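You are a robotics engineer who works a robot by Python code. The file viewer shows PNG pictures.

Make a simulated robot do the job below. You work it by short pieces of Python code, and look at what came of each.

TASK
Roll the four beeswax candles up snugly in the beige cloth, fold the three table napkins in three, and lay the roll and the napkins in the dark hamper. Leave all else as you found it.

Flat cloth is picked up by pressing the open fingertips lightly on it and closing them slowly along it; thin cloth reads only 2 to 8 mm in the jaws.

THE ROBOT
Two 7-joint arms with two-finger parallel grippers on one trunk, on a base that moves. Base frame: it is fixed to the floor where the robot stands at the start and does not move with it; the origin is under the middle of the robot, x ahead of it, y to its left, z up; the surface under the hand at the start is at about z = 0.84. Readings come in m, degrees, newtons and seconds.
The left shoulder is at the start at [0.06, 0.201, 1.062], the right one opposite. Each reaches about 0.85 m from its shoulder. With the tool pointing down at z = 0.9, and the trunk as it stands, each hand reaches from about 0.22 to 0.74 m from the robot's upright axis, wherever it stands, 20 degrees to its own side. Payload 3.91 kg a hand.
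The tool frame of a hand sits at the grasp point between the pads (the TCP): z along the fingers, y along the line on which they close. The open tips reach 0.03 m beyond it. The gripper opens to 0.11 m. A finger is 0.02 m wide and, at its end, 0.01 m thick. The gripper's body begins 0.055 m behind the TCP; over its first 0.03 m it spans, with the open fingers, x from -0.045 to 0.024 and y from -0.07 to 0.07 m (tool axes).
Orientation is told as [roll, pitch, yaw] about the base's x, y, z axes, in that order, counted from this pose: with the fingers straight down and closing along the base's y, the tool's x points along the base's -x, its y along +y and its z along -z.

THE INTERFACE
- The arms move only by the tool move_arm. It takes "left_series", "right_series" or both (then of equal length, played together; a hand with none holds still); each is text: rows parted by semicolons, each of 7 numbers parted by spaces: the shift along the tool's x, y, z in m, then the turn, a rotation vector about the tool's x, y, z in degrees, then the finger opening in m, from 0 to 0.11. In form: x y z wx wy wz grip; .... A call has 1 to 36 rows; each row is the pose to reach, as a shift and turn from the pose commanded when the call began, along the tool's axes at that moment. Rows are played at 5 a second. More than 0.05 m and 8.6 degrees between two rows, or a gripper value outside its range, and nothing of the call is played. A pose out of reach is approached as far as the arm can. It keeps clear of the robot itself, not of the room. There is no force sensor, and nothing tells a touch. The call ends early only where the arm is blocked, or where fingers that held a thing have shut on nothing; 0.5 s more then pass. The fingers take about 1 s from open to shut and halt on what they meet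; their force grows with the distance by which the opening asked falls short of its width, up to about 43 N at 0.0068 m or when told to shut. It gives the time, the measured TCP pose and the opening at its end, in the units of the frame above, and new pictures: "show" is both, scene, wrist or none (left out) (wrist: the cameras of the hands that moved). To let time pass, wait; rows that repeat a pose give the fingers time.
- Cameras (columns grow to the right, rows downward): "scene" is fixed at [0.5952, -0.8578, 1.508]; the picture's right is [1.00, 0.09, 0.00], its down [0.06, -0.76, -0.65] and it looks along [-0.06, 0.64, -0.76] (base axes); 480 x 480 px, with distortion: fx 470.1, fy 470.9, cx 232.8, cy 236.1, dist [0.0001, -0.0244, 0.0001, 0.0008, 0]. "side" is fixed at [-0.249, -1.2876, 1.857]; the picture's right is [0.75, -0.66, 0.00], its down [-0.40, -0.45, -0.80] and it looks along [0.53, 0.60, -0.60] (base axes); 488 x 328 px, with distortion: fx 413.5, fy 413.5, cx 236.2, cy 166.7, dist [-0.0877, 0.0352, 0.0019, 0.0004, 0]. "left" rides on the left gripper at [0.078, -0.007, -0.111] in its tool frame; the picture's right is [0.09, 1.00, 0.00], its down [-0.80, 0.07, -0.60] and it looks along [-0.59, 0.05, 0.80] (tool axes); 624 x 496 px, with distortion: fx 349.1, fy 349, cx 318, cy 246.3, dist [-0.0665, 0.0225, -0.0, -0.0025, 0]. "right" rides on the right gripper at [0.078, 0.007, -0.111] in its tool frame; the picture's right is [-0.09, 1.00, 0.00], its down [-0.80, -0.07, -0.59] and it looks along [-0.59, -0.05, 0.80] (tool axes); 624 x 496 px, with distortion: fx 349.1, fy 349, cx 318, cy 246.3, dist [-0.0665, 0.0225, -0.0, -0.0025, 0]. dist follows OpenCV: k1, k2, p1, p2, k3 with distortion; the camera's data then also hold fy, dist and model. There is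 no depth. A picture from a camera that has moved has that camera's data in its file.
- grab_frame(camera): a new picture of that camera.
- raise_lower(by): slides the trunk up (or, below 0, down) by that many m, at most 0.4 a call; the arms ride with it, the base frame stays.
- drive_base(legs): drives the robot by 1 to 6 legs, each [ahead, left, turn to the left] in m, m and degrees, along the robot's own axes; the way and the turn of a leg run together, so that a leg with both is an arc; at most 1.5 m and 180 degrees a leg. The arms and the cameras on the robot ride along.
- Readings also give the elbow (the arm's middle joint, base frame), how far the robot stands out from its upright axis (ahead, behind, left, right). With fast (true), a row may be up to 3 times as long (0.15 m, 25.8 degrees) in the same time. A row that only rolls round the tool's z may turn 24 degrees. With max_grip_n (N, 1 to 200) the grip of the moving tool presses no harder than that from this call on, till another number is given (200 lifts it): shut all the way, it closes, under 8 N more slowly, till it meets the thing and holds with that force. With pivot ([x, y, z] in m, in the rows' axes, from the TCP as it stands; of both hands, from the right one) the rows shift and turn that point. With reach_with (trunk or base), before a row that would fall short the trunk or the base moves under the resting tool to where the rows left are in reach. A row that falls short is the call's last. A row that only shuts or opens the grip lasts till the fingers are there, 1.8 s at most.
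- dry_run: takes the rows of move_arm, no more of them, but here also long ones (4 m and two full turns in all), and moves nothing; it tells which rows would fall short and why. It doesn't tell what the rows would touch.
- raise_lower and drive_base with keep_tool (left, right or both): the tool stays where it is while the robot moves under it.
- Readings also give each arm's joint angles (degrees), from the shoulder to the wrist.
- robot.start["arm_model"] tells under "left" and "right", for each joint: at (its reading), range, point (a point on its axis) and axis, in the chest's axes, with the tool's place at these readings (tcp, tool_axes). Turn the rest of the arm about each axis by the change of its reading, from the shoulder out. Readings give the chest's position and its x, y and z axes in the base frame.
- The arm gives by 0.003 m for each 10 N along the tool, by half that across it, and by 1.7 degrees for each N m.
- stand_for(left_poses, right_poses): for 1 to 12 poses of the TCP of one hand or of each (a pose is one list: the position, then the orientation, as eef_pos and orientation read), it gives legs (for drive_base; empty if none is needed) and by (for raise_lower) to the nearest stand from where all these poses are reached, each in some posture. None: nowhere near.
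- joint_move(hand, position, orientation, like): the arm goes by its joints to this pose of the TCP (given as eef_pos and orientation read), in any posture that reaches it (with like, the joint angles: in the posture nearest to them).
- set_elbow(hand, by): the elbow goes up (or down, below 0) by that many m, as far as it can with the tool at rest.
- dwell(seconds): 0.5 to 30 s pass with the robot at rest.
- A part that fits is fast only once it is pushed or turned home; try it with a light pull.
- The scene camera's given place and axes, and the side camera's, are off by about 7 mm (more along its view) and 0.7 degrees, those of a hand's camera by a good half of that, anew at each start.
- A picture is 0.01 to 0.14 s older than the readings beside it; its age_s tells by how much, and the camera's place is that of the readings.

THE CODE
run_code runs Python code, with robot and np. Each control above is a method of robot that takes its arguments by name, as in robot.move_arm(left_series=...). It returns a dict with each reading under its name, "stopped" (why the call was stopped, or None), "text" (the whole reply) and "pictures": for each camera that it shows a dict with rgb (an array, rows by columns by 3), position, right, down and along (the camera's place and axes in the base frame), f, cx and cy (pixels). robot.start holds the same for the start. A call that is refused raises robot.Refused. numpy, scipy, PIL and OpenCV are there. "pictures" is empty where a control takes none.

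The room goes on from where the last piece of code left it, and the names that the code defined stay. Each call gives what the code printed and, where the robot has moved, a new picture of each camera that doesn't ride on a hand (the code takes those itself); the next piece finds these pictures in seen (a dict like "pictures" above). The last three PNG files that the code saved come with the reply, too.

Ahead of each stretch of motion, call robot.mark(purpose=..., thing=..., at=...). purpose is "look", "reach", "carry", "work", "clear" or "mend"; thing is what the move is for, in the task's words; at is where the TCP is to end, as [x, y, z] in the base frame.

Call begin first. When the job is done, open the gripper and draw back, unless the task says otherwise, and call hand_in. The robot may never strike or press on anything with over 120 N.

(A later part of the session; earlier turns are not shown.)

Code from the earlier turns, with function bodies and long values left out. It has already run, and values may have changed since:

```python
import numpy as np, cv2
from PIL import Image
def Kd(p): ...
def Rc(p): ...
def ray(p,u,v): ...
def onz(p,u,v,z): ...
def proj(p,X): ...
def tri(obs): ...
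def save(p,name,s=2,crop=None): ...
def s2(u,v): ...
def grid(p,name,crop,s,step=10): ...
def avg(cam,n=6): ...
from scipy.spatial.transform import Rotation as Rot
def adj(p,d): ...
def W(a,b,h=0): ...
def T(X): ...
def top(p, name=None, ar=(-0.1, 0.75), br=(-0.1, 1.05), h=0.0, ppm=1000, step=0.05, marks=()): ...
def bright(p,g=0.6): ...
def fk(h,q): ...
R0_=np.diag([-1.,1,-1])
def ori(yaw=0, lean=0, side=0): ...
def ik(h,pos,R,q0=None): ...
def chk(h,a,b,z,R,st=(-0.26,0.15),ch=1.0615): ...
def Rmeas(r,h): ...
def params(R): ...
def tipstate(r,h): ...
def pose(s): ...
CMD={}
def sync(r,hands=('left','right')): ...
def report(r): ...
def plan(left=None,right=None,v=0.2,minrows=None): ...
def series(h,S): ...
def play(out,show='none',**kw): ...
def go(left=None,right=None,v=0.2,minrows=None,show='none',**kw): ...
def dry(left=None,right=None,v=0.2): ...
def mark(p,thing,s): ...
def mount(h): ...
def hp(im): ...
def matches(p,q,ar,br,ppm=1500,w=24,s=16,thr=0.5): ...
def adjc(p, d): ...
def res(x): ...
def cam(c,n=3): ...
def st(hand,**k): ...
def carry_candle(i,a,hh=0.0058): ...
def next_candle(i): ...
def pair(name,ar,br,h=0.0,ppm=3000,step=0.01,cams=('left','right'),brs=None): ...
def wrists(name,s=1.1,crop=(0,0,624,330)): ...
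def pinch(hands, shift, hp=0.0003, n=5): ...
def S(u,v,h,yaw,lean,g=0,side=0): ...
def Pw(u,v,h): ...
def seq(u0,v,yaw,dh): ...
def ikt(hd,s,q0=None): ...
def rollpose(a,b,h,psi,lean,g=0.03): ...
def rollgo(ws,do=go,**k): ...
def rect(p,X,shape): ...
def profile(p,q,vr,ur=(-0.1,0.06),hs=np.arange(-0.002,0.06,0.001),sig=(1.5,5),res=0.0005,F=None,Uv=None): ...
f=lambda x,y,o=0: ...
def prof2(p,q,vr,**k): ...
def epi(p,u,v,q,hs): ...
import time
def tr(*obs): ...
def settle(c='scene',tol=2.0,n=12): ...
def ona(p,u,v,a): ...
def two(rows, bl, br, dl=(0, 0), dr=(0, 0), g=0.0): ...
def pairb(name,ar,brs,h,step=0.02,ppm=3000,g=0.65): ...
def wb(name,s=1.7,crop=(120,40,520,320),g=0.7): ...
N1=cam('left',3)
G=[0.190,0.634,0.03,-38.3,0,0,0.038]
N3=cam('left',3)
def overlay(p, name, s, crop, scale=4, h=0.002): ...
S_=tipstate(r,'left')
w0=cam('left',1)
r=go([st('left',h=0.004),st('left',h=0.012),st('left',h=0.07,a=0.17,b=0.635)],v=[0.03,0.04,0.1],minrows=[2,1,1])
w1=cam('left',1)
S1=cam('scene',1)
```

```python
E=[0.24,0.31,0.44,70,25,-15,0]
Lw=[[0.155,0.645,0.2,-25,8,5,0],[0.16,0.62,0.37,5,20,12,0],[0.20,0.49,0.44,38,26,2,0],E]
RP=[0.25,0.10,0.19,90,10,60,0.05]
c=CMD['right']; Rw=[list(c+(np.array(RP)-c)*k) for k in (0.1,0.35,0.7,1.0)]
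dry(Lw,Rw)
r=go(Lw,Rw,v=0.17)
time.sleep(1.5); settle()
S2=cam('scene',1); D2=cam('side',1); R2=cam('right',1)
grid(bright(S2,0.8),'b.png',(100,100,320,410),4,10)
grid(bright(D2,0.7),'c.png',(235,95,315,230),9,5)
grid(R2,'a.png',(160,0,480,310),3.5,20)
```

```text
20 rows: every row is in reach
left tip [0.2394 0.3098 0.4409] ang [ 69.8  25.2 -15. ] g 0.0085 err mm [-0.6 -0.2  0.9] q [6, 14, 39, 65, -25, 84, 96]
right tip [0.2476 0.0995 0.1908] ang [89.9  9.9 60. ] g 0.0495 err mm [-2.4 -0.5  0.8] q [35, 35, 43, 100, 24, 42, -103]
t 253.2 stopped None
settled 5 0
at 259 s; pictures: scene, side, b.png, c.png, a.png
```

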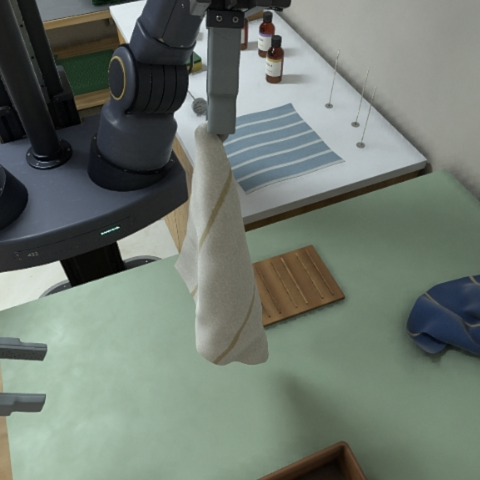

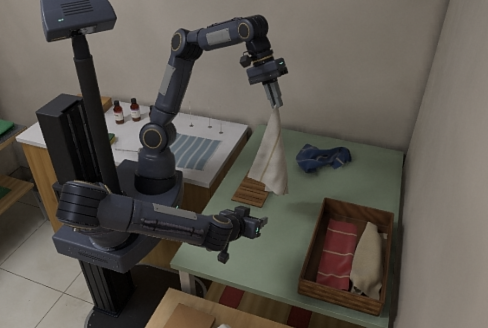

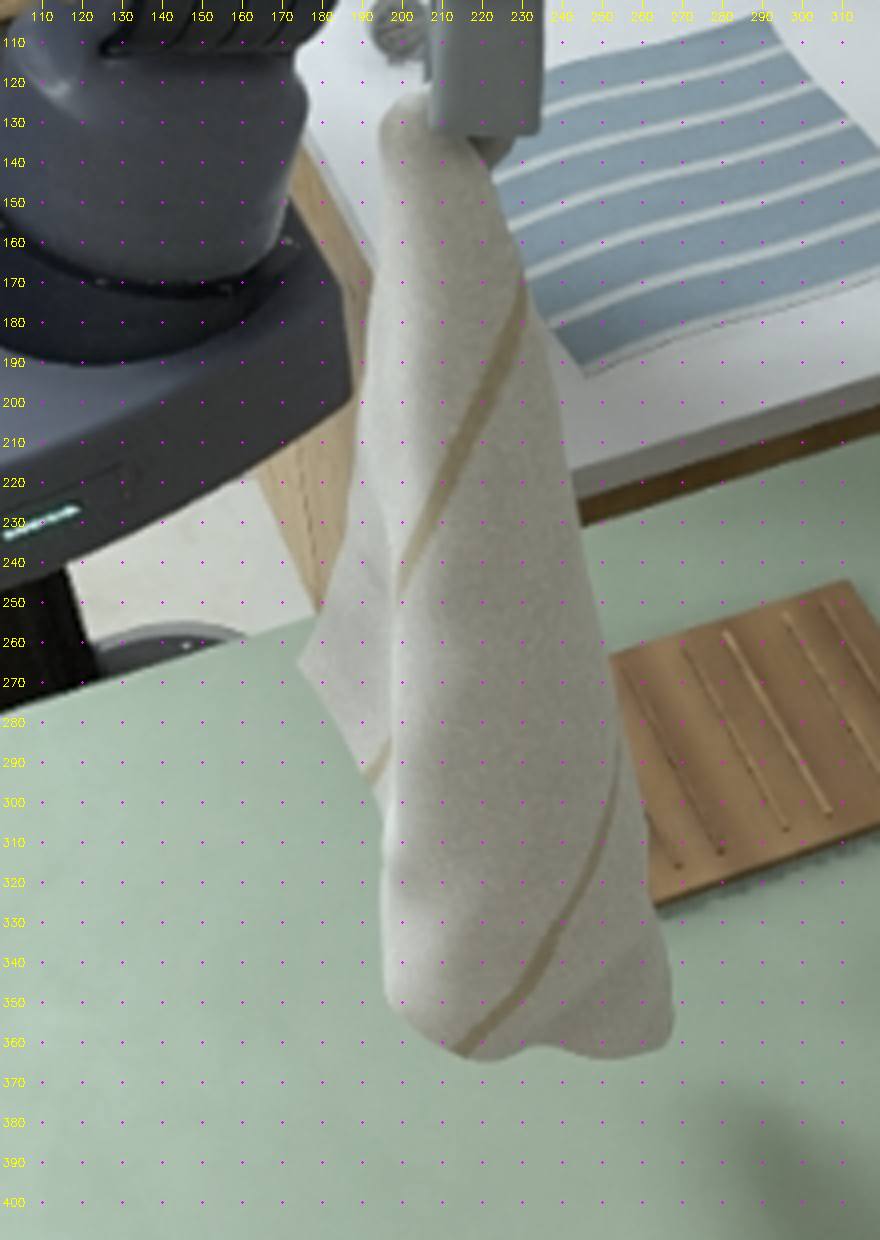

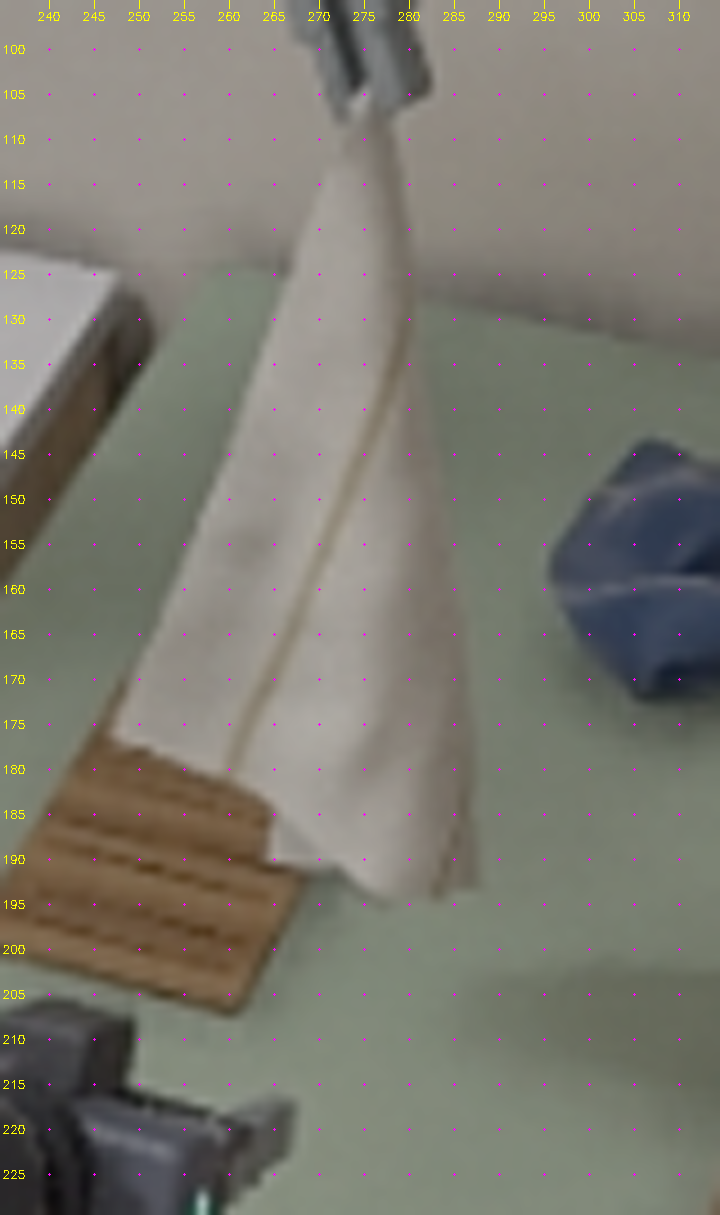

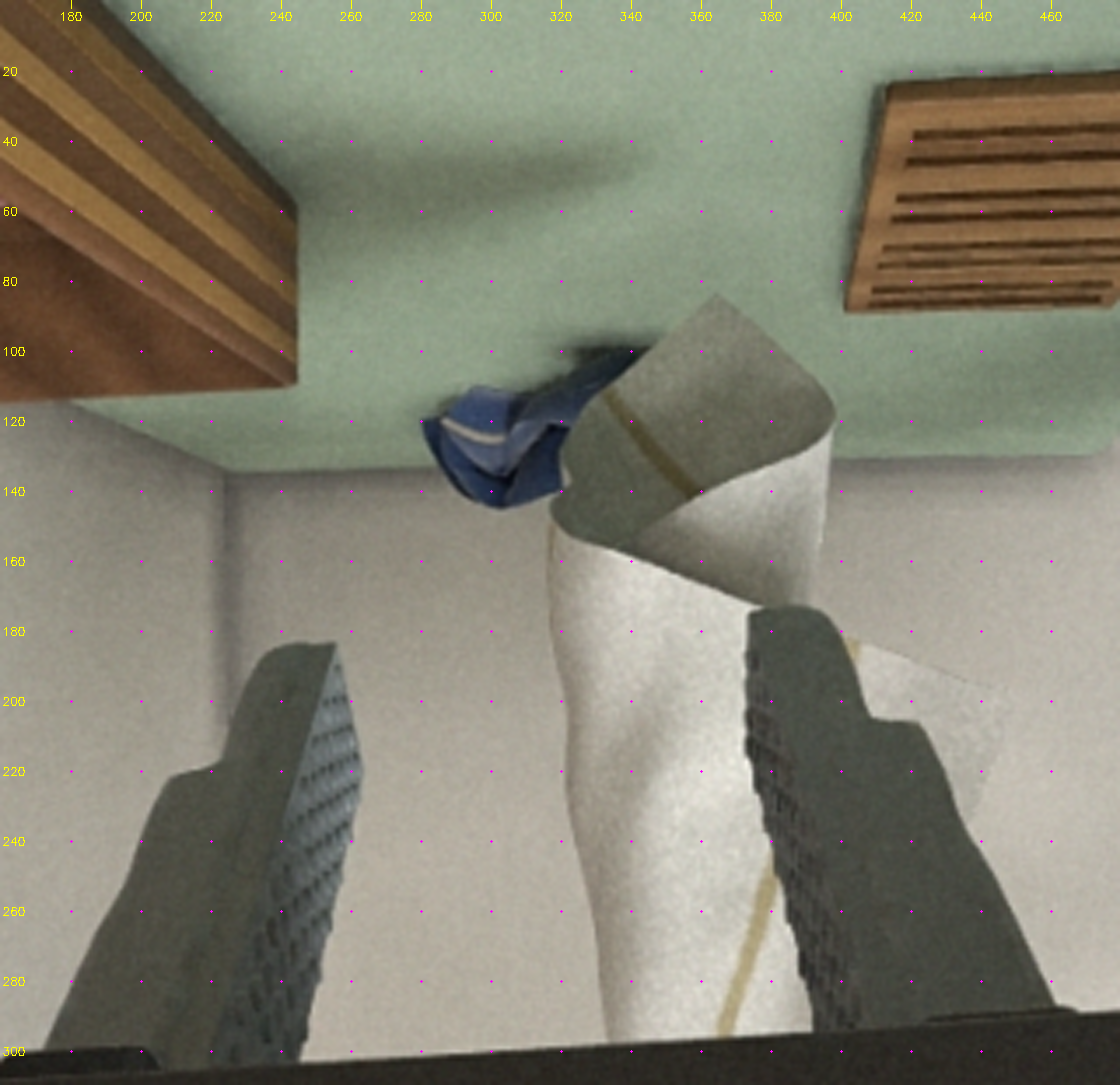

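```python
cq=tr((S2,173.7,265),(D2,247,176.2),(R2,449,199))
sq=tr((S2,191.5,295),(D2,260,181),(R2,403,182))
tr((D2,263.7,190.5),(R2,364.5,83.5))
def frame(f,c):
    # state angles for fingers along f, closing (tool y) along c, both in table axes
    z=np.array(f,float); z/=np.linalg.norm(z); y=np.array(c,float); y-=z*(y@z); y/=np.linalg.norm(y); x=np.cross(y,z)
    M=np.c_[x,y,z]@R0_.T
    e=Rot.from_matrix(M).as_euler('zyx',degrees=True)  # extrinsic z, y, x
    return e[0],-e[1],e[2]
print(frame((0,0.94,-0.34),(-1,0,0)))
for az in (30,45,60):
    f=(np.cos(np.radians(az))*0.94,np.sin(np.radians(az))*0.94,-0.34); c=(-np.sin(np.radians(az)),np.cos(np.radians(az)),0)
    y,l,s=frame(f,c); print(az,round(y),round(l),round(s),ikt('right',[0.19,0.25,0.2,y,l,s,0]),ikt('right',[0.13,0.19,0.22,y,l,s,0]))
```

```text
[0.1614 0.2725 0.1886] [[-0.0, 0.6], [-0.0, -0.2], [0.4, -0.0]]
[0.2027 0.2807 0.1734] [[0.2, 0.4], [-0.3, -0.2], [-0.6, -0.0]]
[0.2233 0.3238 0.083 ] [[4.6, 4.6], [18.2, 12.3]]
(np.float64(90.0), np.float64(-0.0), np.float64(70.11483488614456))
30 59 55 54 ([-4, 43, 48, 129, 37, -61, -60], np.float64(0.0), np.float64(0.0)) ([2, 27, 54, 144, 42, -58, -53], np.float64(0.0), np.float64(0.0))
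45 71 42 63 ([14, 45, 57, 129, 26, -42, -69], np.float64(0.0), np.float64(0.0)) ([31, 30, 71, 143, 26, -38, -63], np.float64(0.0), np.float64(0.0))
60 79 28 67 ([27, 49, 64, 124, 24, -20, -84], np.float64(0.0), np.float64(0.0)) ([6, 14, 25, 138, 125, 28, -168], np.float64(0.0), np.float64(0.0))
at 259 s; pictures: none, as the robot has not moved
```

```python
RP=[0.20,0.135,0.21,79,27,65,0.045]
mark('reach','second corner of the white table napkin',[0.245,0.245,0.19,79,27,65,0])
r=go([[0.27,0.31,0.44,115,25,-15,0]],[RP],minrows=8)
time.sleep(1); settle()
S2=cam('scene',1); D2=cam('side',1); R2=cam('right',1)
grid(bright(S2,0.8),'b.png',(100,140,320,440),4,10)
grid(bright(D2,0.7),'c.png',(235,95,315,230),9,5)
grid(R2,'a.png',(160,0,480,310),3.5,20)
```

```text
left tip [0.269  0.31   0.4404] ang [114.9  24.9 -14.9] g 0.0085 err mm [-1.  -0.   0.4] q [-1, 19, 31, 58, -25, 85, 139]
right tip [0.1977 0.1345 0.2105] ang [79.  26.9 64.9] g 0.0465 err mm [-2.3 -0.5  0.5] q [53, 36, 70, 125, 48, 5, -111]
t 261.1 stopped None
settled 2 0
at 263 s; pictures: scene, side, b.png, c.png, a.png
```

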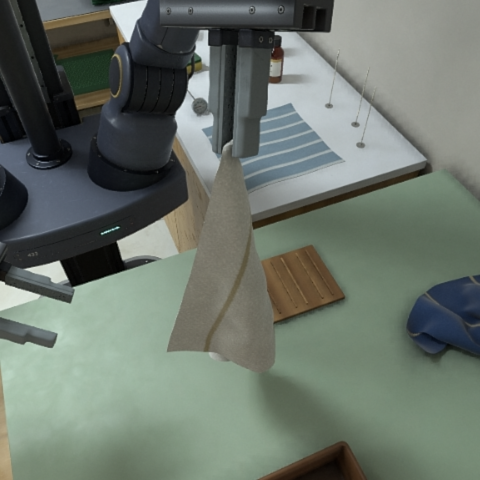

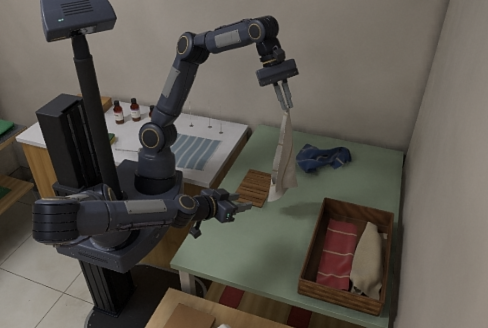

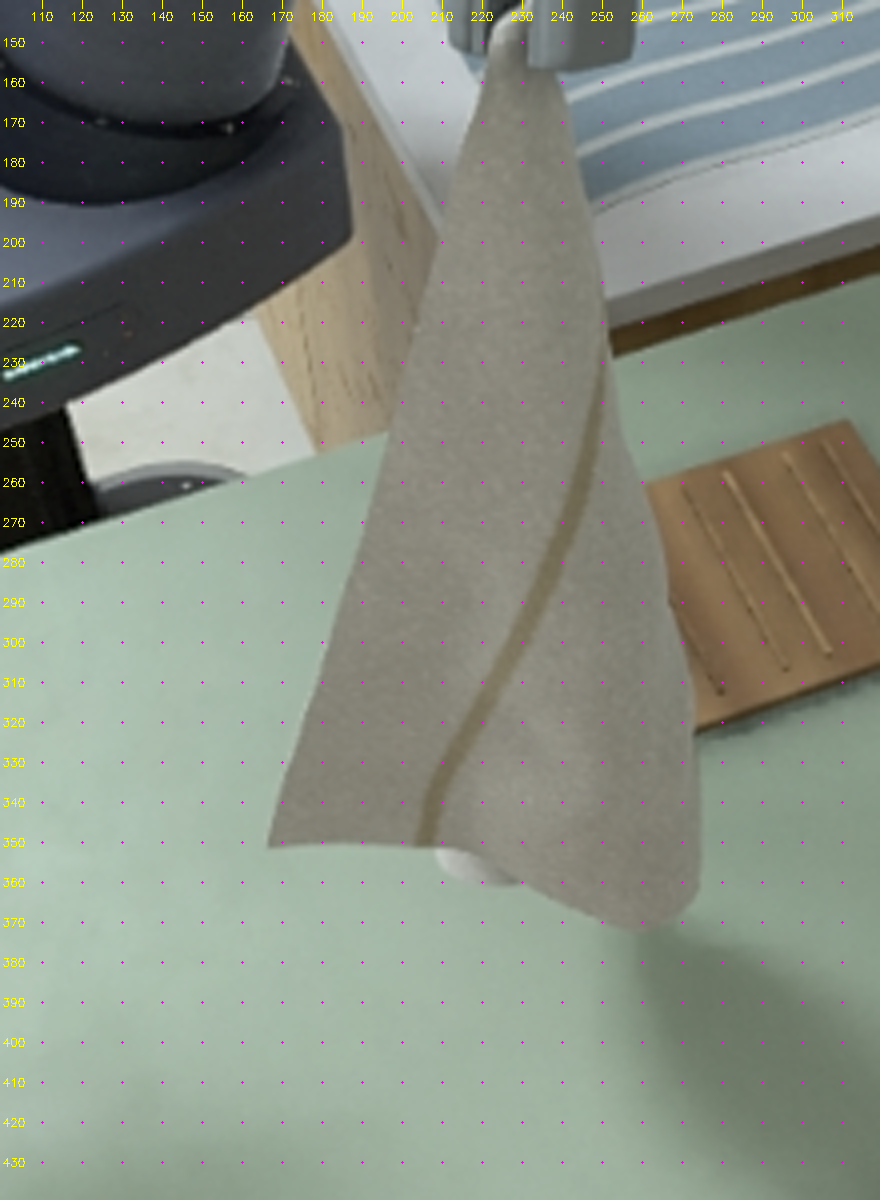

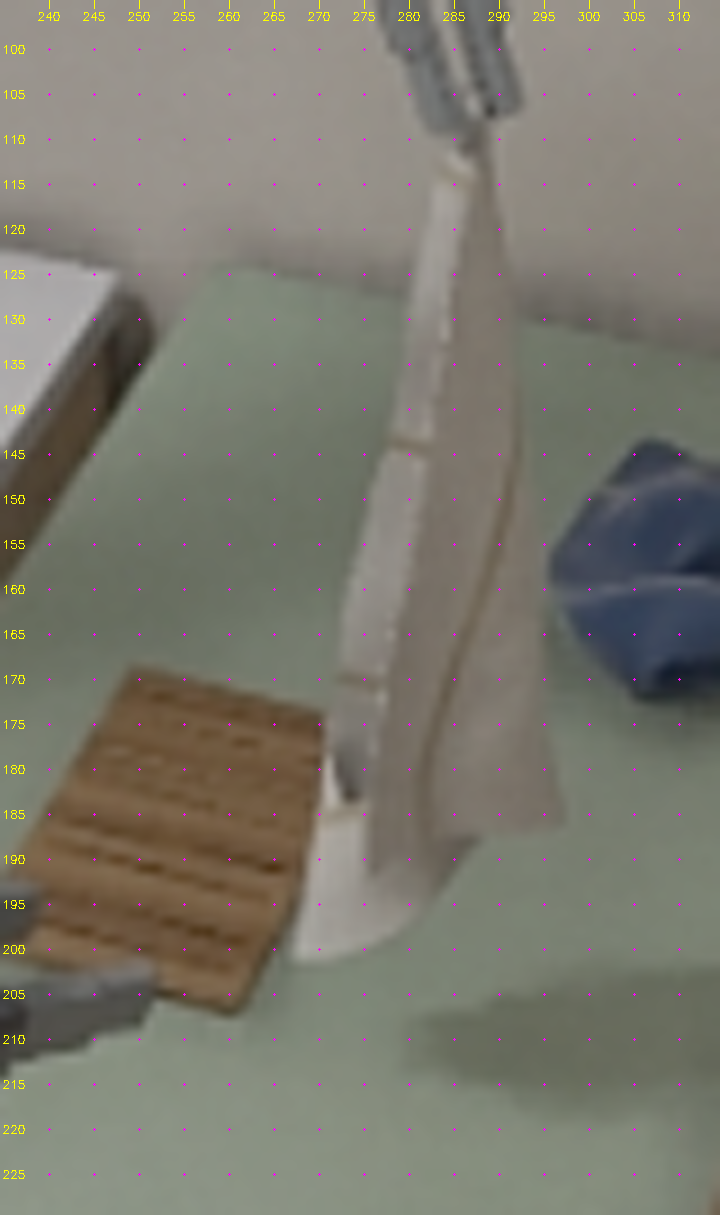

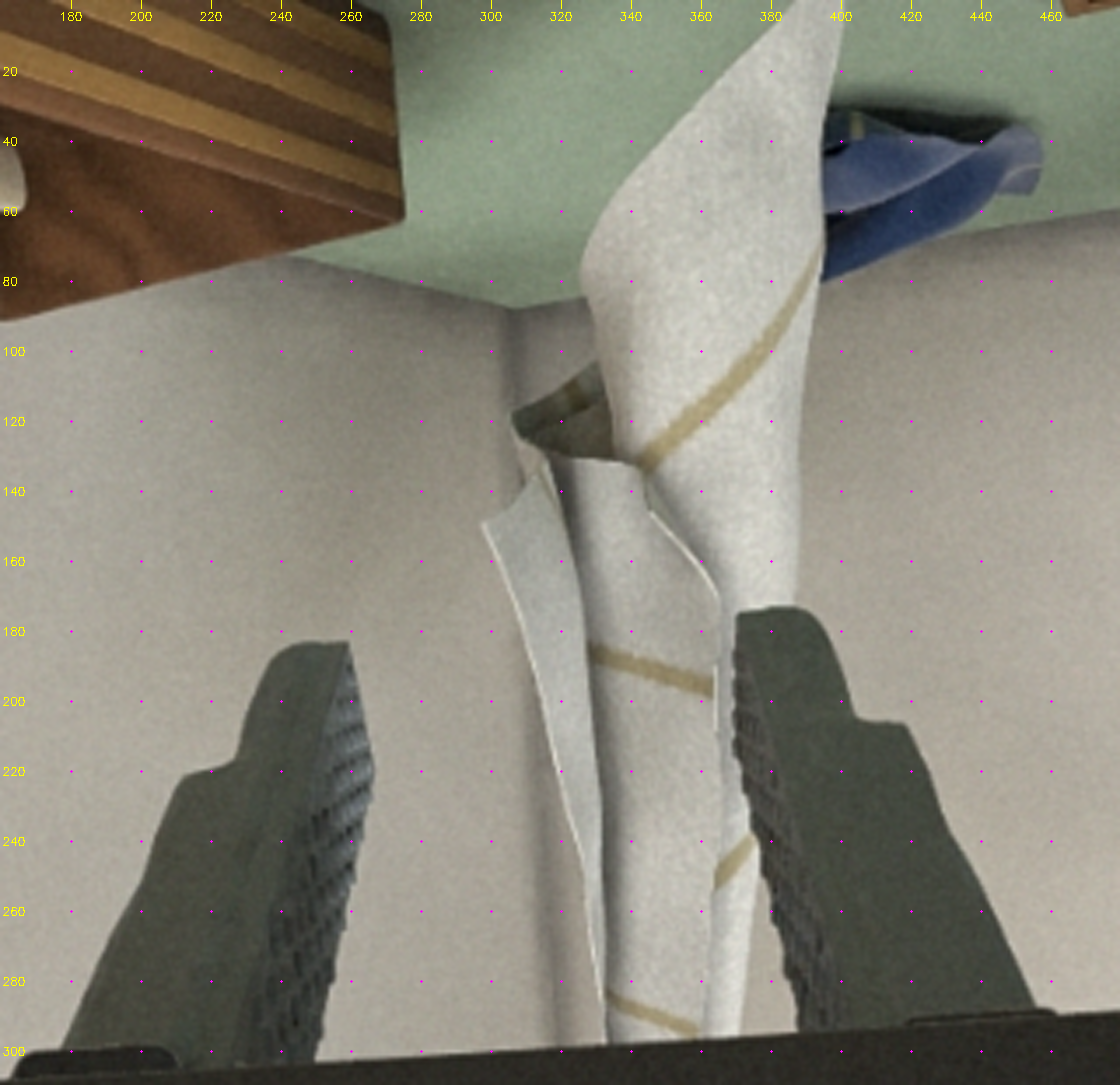

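```python
cq=tr((S2,166.3,351.5),(R2,297.3,149))
sq=tr((S2,205.5,351),(R2,314.5,134))
tr((S2,166.3,351.5),(R2,297.3,149),(D2,275.5,192))
tr((R2,363.5,198),(D2,272,170))
tr((R2,345,146),(D2,273.5,183.5))
epi(S2,174,326,R2,[0.2,0.21,0.22,0.23,0.24])
```

```text
[0.2687 0.2281 0.1866] [[0.1, -0.4], [-0.5, -0.2]]
[0.2787 0.2705 0.1739] [[0.1, -0.8], [-1.0, -0.4]]
[0.2694 0.2284 0.1868] [[0.6, -0.0], [-1.0, 0.2], [-0.3, -0.0]]
[0.2405 0.2806 0.2297] [[-1.8, -1.2], [-0.4, -0.5]]
[0.2508 0.2707 0.1852] [[-1.7, -1.3], [-0.3, -0.5]]
0.2 [0.2497 0.2447] [330.6 164.6]
0.21 [0.2553 0.2439] [324.6 177.9]
0.22 [0.2609 0.243 ] [318.7 190.8]
0.23 [0.2665 0.2422] [313.  203.3]
0.24 [0.2722 0.2413] [307.5 215.5]
at 263 s; pictures: none, as the robot has not moved
```

```python
f=np.array((0.199,0.935,-0.292)); y,l,s=frame(f,(-0.978,0.208,0)); print(y,l,s)
tip=np.array([0.274,0.251,0.191])
Rw=[[*(tip-0.05*f),y-1,l+2,s-1,0.04],[*tip,y,l,s,0.034]]
r=go(right=Rw,v=[0.12,0.08])
w0=cam('right',1)
r=go(right=[st('right',g=0.0)],minrows=1)
w1=cam('right',1); N2=cam('left',1)
Image.fromarray(np.hstack([w0['rgb'][60:300,190:450],w1['rgb'][60:300,190:450]])).resize((1456,672),Image.BICUBIC).save('a.png')
Image.fromarray(N2['rgb'][60:310,190:450]).resize((1040,1000),Image.BICUBIC).save('b.png')
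```

```text
86.44465052149688 11.483785241658968 72.65644353283898
left tip [0.2691 0.3105 0.4409] ang [115.   25.  -14.9] g 0.0085 err mm [-0.9  0.5  0.9] q [-1, 19, 31, 58, -25, 85, 139]
right tip [0.2714 0.2513 0.1909] ang [86.3 11.3 72.6] g 0.0345 err mm [-2.6  0.3 -0.1] q [21, 54, 48, 97, 35, 22, -106]
t 265.2 stopped None
left tip [0.2692 0.3104 0.4409] ang [115.   25.  -14.9] g 0.0085 err mm [-0.8  0.4  0.9] q [-1, 19, 31, 58, -25, 85, 139]
right tip [0.2714 0.2508 0.1914] ang [86.3 11.4 72.5] g 0.0016 err mm [-2.6 -0.2  0.4] q [21, 53, 48, 97, 35, 22, -106]
t 266.3 stopped None
at 267 s; pictures: scene, side, a.png, b.png
```

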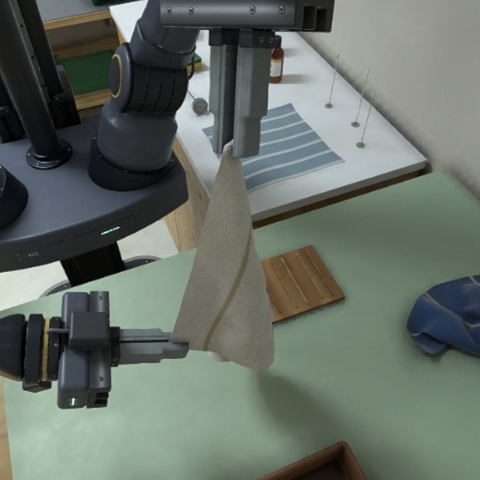

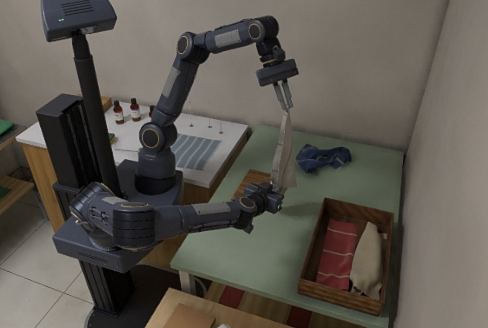

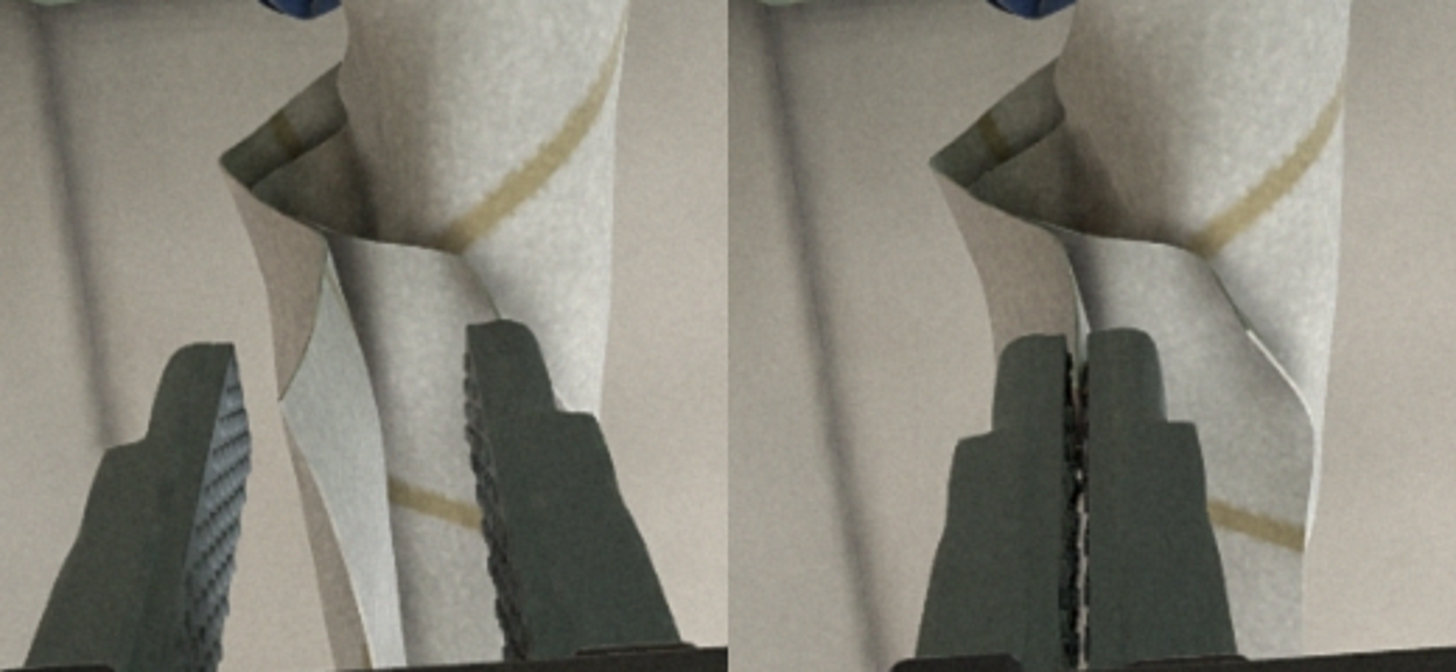

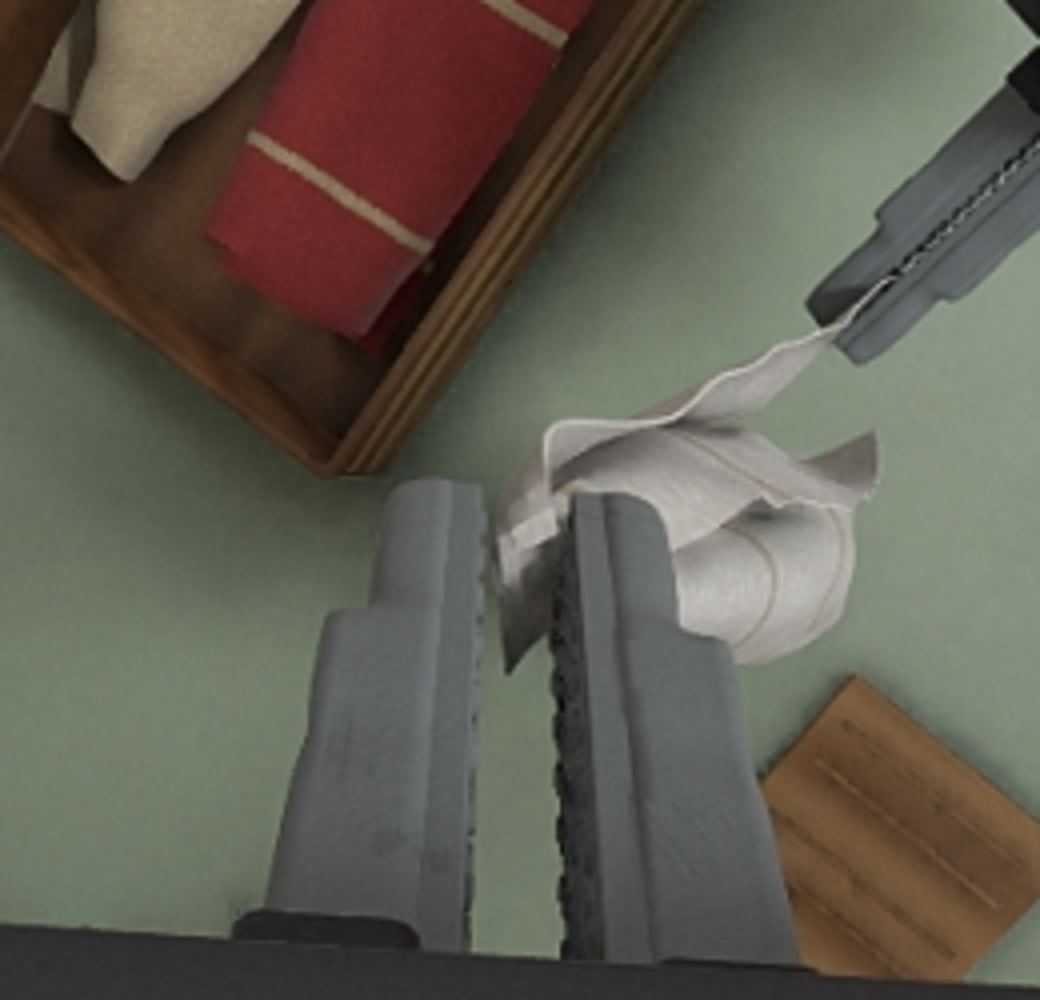

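```python
Lw=[[0.285,0.315,0.41,108,24,-11,0],[0.305,0.31,0.365,98,22,-5,0],[0.325,0.298,0.318,90,20,0,0]]
Rw=[[0.285,0.185,0.222,88,14,56,0],[0.305,0.11,0.275,89,17,30,0],[0.327,0.05,0.328,90,20,0,0]]
o=plan(Lw,Rw,v=0.12); print(np.round(np.linalg.norm(o['left'][:,:3]-o['right'][:,:3],axis=1),3))
dry(Lw,Rw,v=0.12)
mark('work','white table napkin',Lw[-1])
r=go(Lw,Rw,v=0.12)
settle()
S2=cam('scene',1); D2=cam('side',1); N2=cam('left',1); R2=cam('right',1)
grid(bright(S2,0.8),'b.png',(0,230,330,480),3.5,20)
grid(bright(D2,0.7),'c.png',(230,120,350,290),6,10)
Image.fromarray(np.hstack([N2['rgb'][:320],R2['rgb'][:320]])).save('a.png')
```

```text
[0.248 0.238 0.23  0.224 0.22  0.217 0.218 0.222 0.227 0.235 0.243 0.248]
12 rows: every row is in reach
left tip [0.3243 0.2987 0.3181] ang [90.2 19.9 -0. ] g 0.0085 err mm [-0.7  0.7  0.1] q [-4, 32, 30, 63, -42, 81, 118]
right tip [0.325  0.0499 0.3289] ang [89.8 19.8 -0.1] g 0.0016 err mm [-2.  -0.1  0.9] q [-22, 31, 4, 61, -29, 78, -64]
t 271.5 stopped None
settled 2 0
at 273 s; pictures: scene, side, b.png, c.png, a.png
```

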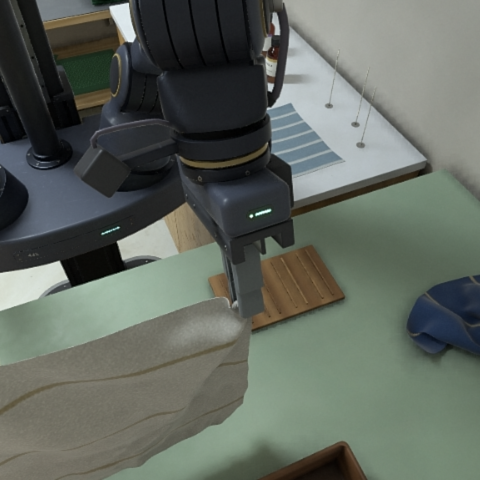

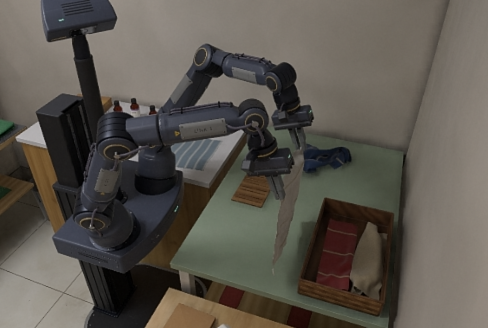

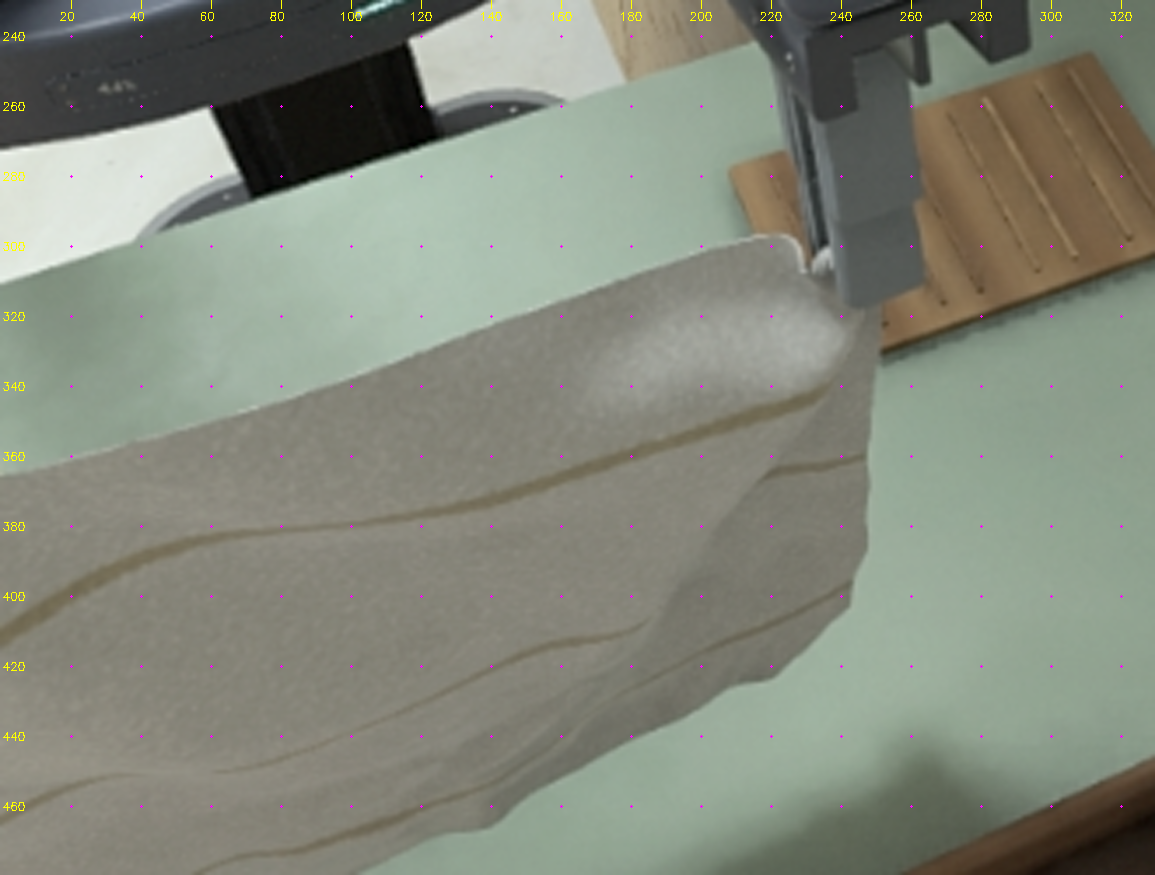

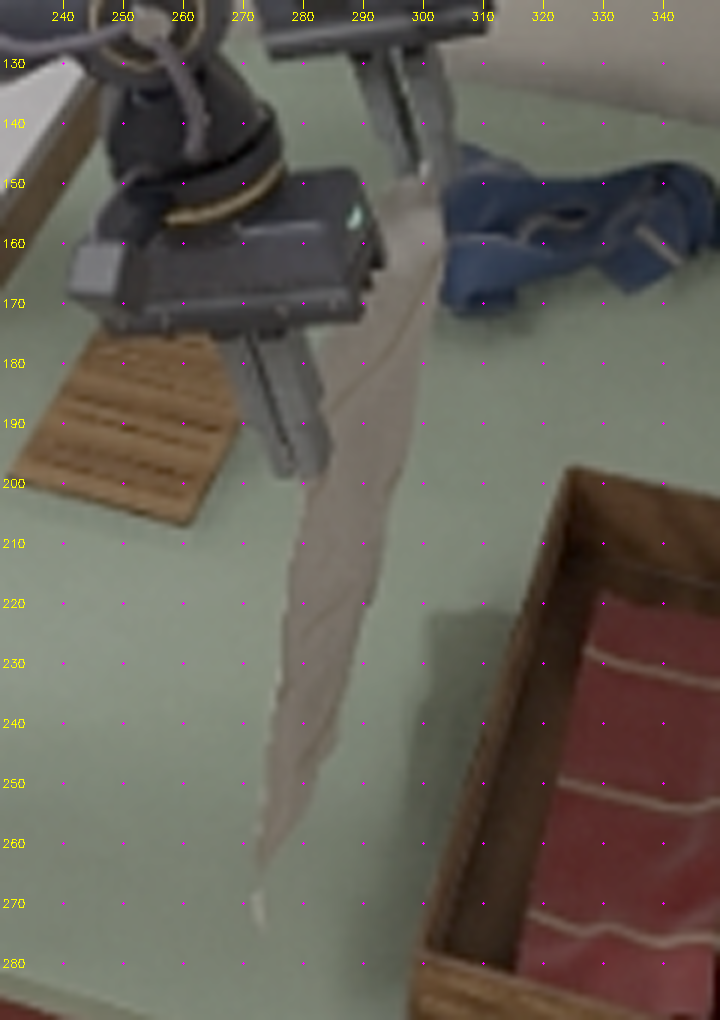

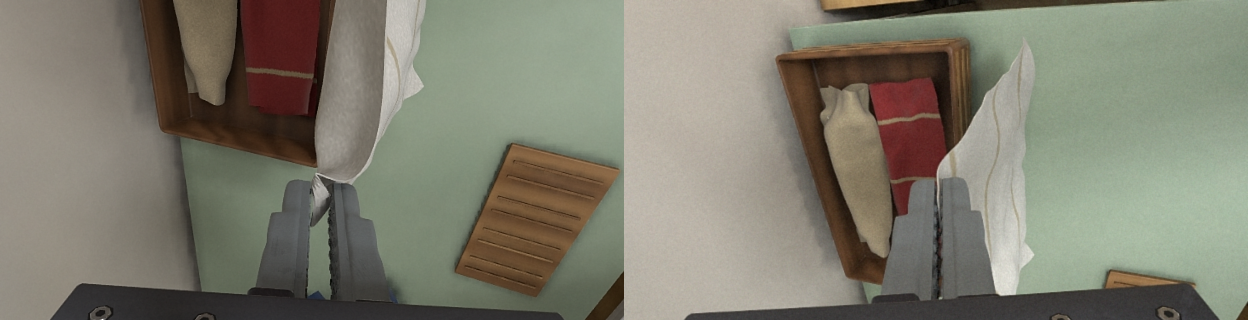

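```python
tr((R2,401,38),(D2,273,274.5))
tr((S2,242.5,403),(N2,423,89),(R2,410,254))
Image.fromarray(np.hstack([N2['rgb'][0:240,290:450],R2['rgb'][20:260,290:450]])).resize((1280,960),Image.BICUBIC).save('a.png')
```

```text
[0.3299 0.0197 0.0584] [[0.6, -0.4], [0.2, -0.1]]
[0.307  0.301  0.0422] [[-3.6, 1.2], [-2.1, 5.3], [0.3, -0.4]]
at 273 s; pictures: a.png
```

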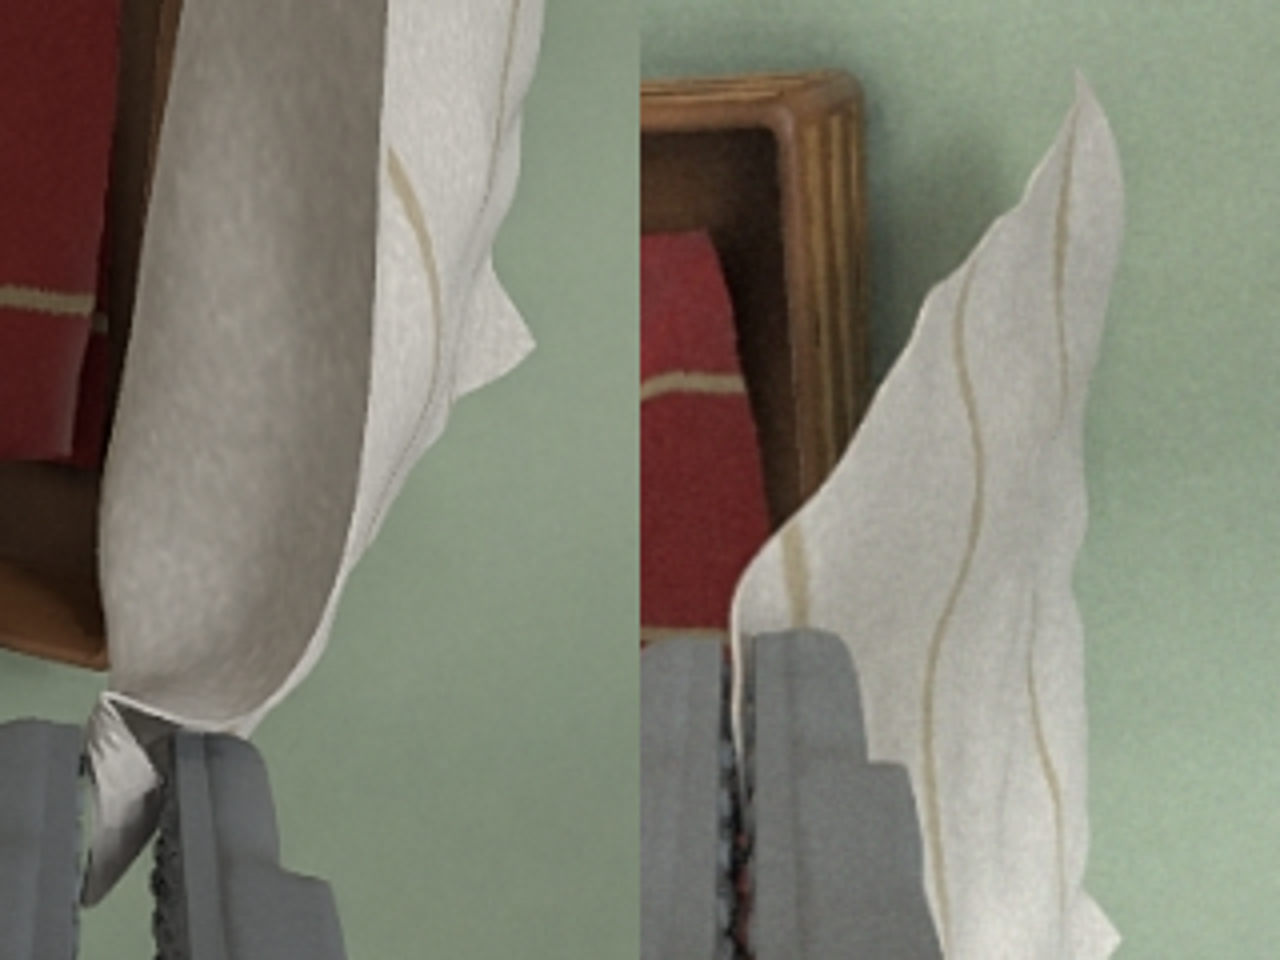

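```python
tr((N2,423.5,86),(R2,410,255))
def two(rows,bl,br,dl=(0,0),dr=(0,0),g=0.0,yl=-90):
    Lw=[[r[0]+dl[0],bl,r[1]+dl[1],yl,r[2],0,r[3] if len(r)>3 else g] for r in rows]
    Rw=[[r[0]+0.001+dr[0],br,r[1]-0.001+dr[1],90,r[2],0,r[3] if len(r)>3 else g] for r in rows]
    return Lw,Rw
rows=[(0.372,0.30,23),(0.368,0.269,23),(0.33,0.256,22),(0.268,0.22,20),(0.203,0.169,17),(0.15,0.119,13),(0.108,0.068,8)]
Lw,Rw=two(rows,0.303,0.05,dl=(-0.001,0.002),dr=(0.001,-0.001),yl=90)
dry(Lw,Rw)
mark('work','white table napkin',Lw[-1])
r=go(Lw,Rw,v=[0.08,0.06,0.08,0.12,0.14,0.14,0.12])
settle()
S2=cam('scene',2)
top(bright(S2,0.9),'a.png',ar=(0.03,0.42),br=(-0.03,0.38),h=0.002,ppm=2200,step=0.05)
pairb('b.png',(0.12,0.39),[(0.17,0.35),(-0.01,0.17)],0.002,g=1)
```

```text
[0.3055 0.2892 0.0603] [[-0.2, -0.1], [0.1, -0.0]]
11 rows: every row is in reach
left tip [0.1061 0.3028 0.0703] ang [89.8  7.9  0.1] g 0.0087 err mm [-0.9 -0.2  0.3] q [5, 22, 24, 126, -48, 43, 143]
right tip [0.1076 0.0494 0.0667] ang [89.8  8.  -0.2] g 0.0016 err mm [-2.4 -0.6  0.7] q [-25, 24, -3, 125, -36, 37, -37]
t 277.4 stopped None
settled 0 0
at 278 s; pictures: scene, side, a.png, b.png
```

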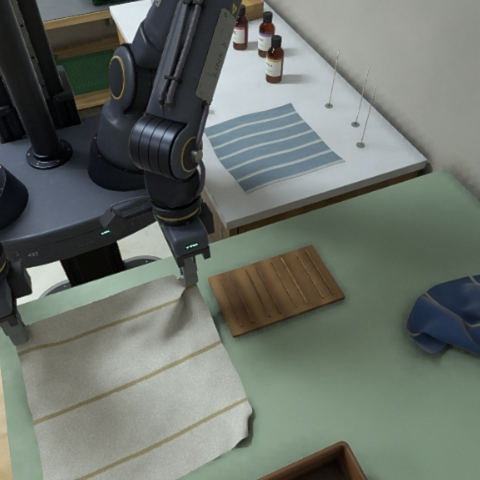

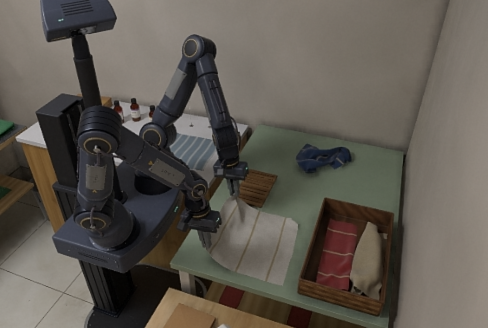

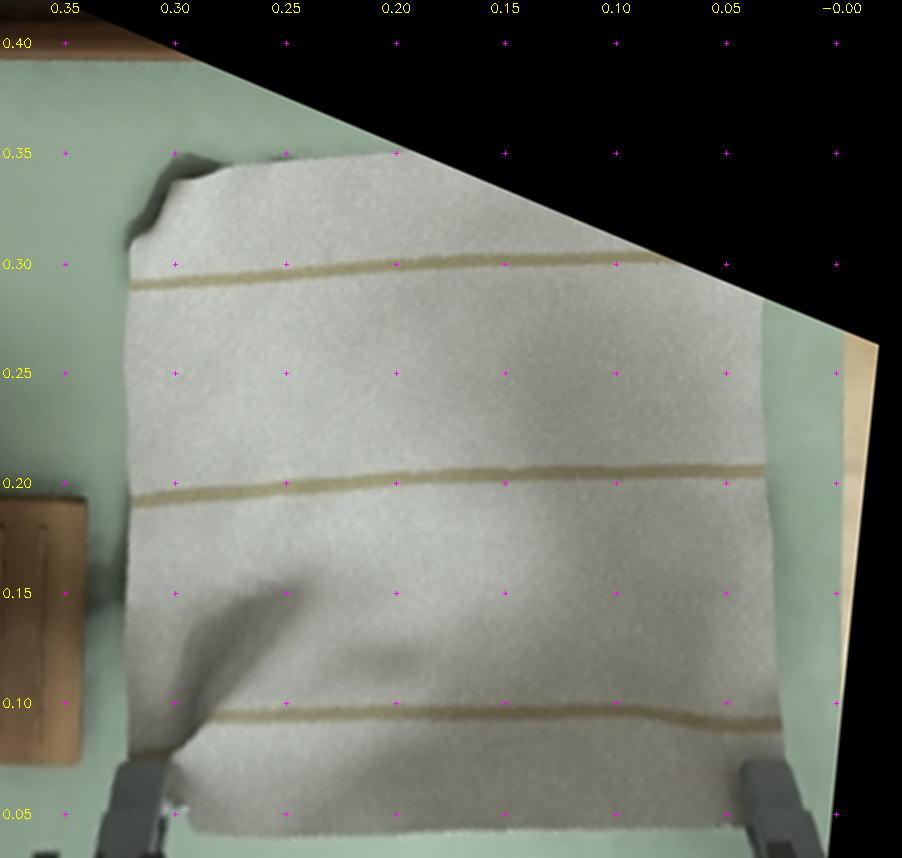

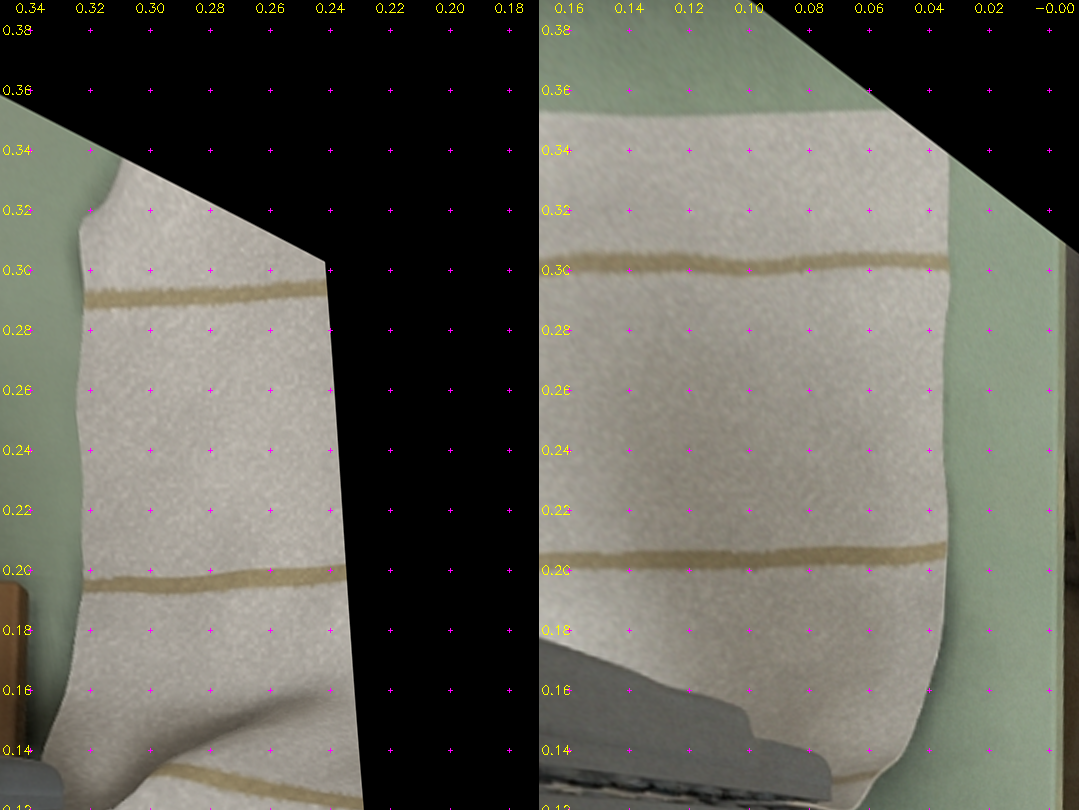

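```python
Lw=[[0.138,0.303,0.064,90,-5,0,0],[0.175,0.304,0.048,90,-20,0,0],[0.207,0.304,0.017,90,-32,0,0]]
Rw=[[0.148,0.049,0.071,90,-5,0,0],[0.195,0.048,0.052,90,-20,0,0],[0.229,0.048,0.018,90,-32,0,0]]
mark('work','white table napkin',Lw[-1])
r=go(Lw,Rw,v=0.09)
S2=cam('scene',1)
top(bright(S2,0.9),'a.png',ar=(0.1,0.42),br=(-0.03,0.38),h=0.004,ppm=2400,step=0.05)
pairb('b.png',(0.12,0.39),[(0.19,0.37),(-0.01,0.17)],0.004,g=1)
wb('c.png',s=2,crop=(160,60,500,310),g=1)
```

```text
left tip [0.2062 0.3041 0.0178] ang [ 90.  -31.9  -0.2] g 0.0092 err mm [-0.8  0.1  0.8] q [6, 62, 22, 68, -30, 91, 116]
right tip [0.227  0.048  0.0189] ang [ 90.1 -31.7  -0.1] g 0.0016 err mm [-2.  -0.   0.9] q [-6, 63, 4, 62, -15, 89, -69]
t 279.9 stopped None
at 280 s; pictures: scene, side, a.png, b.png, c.png
```

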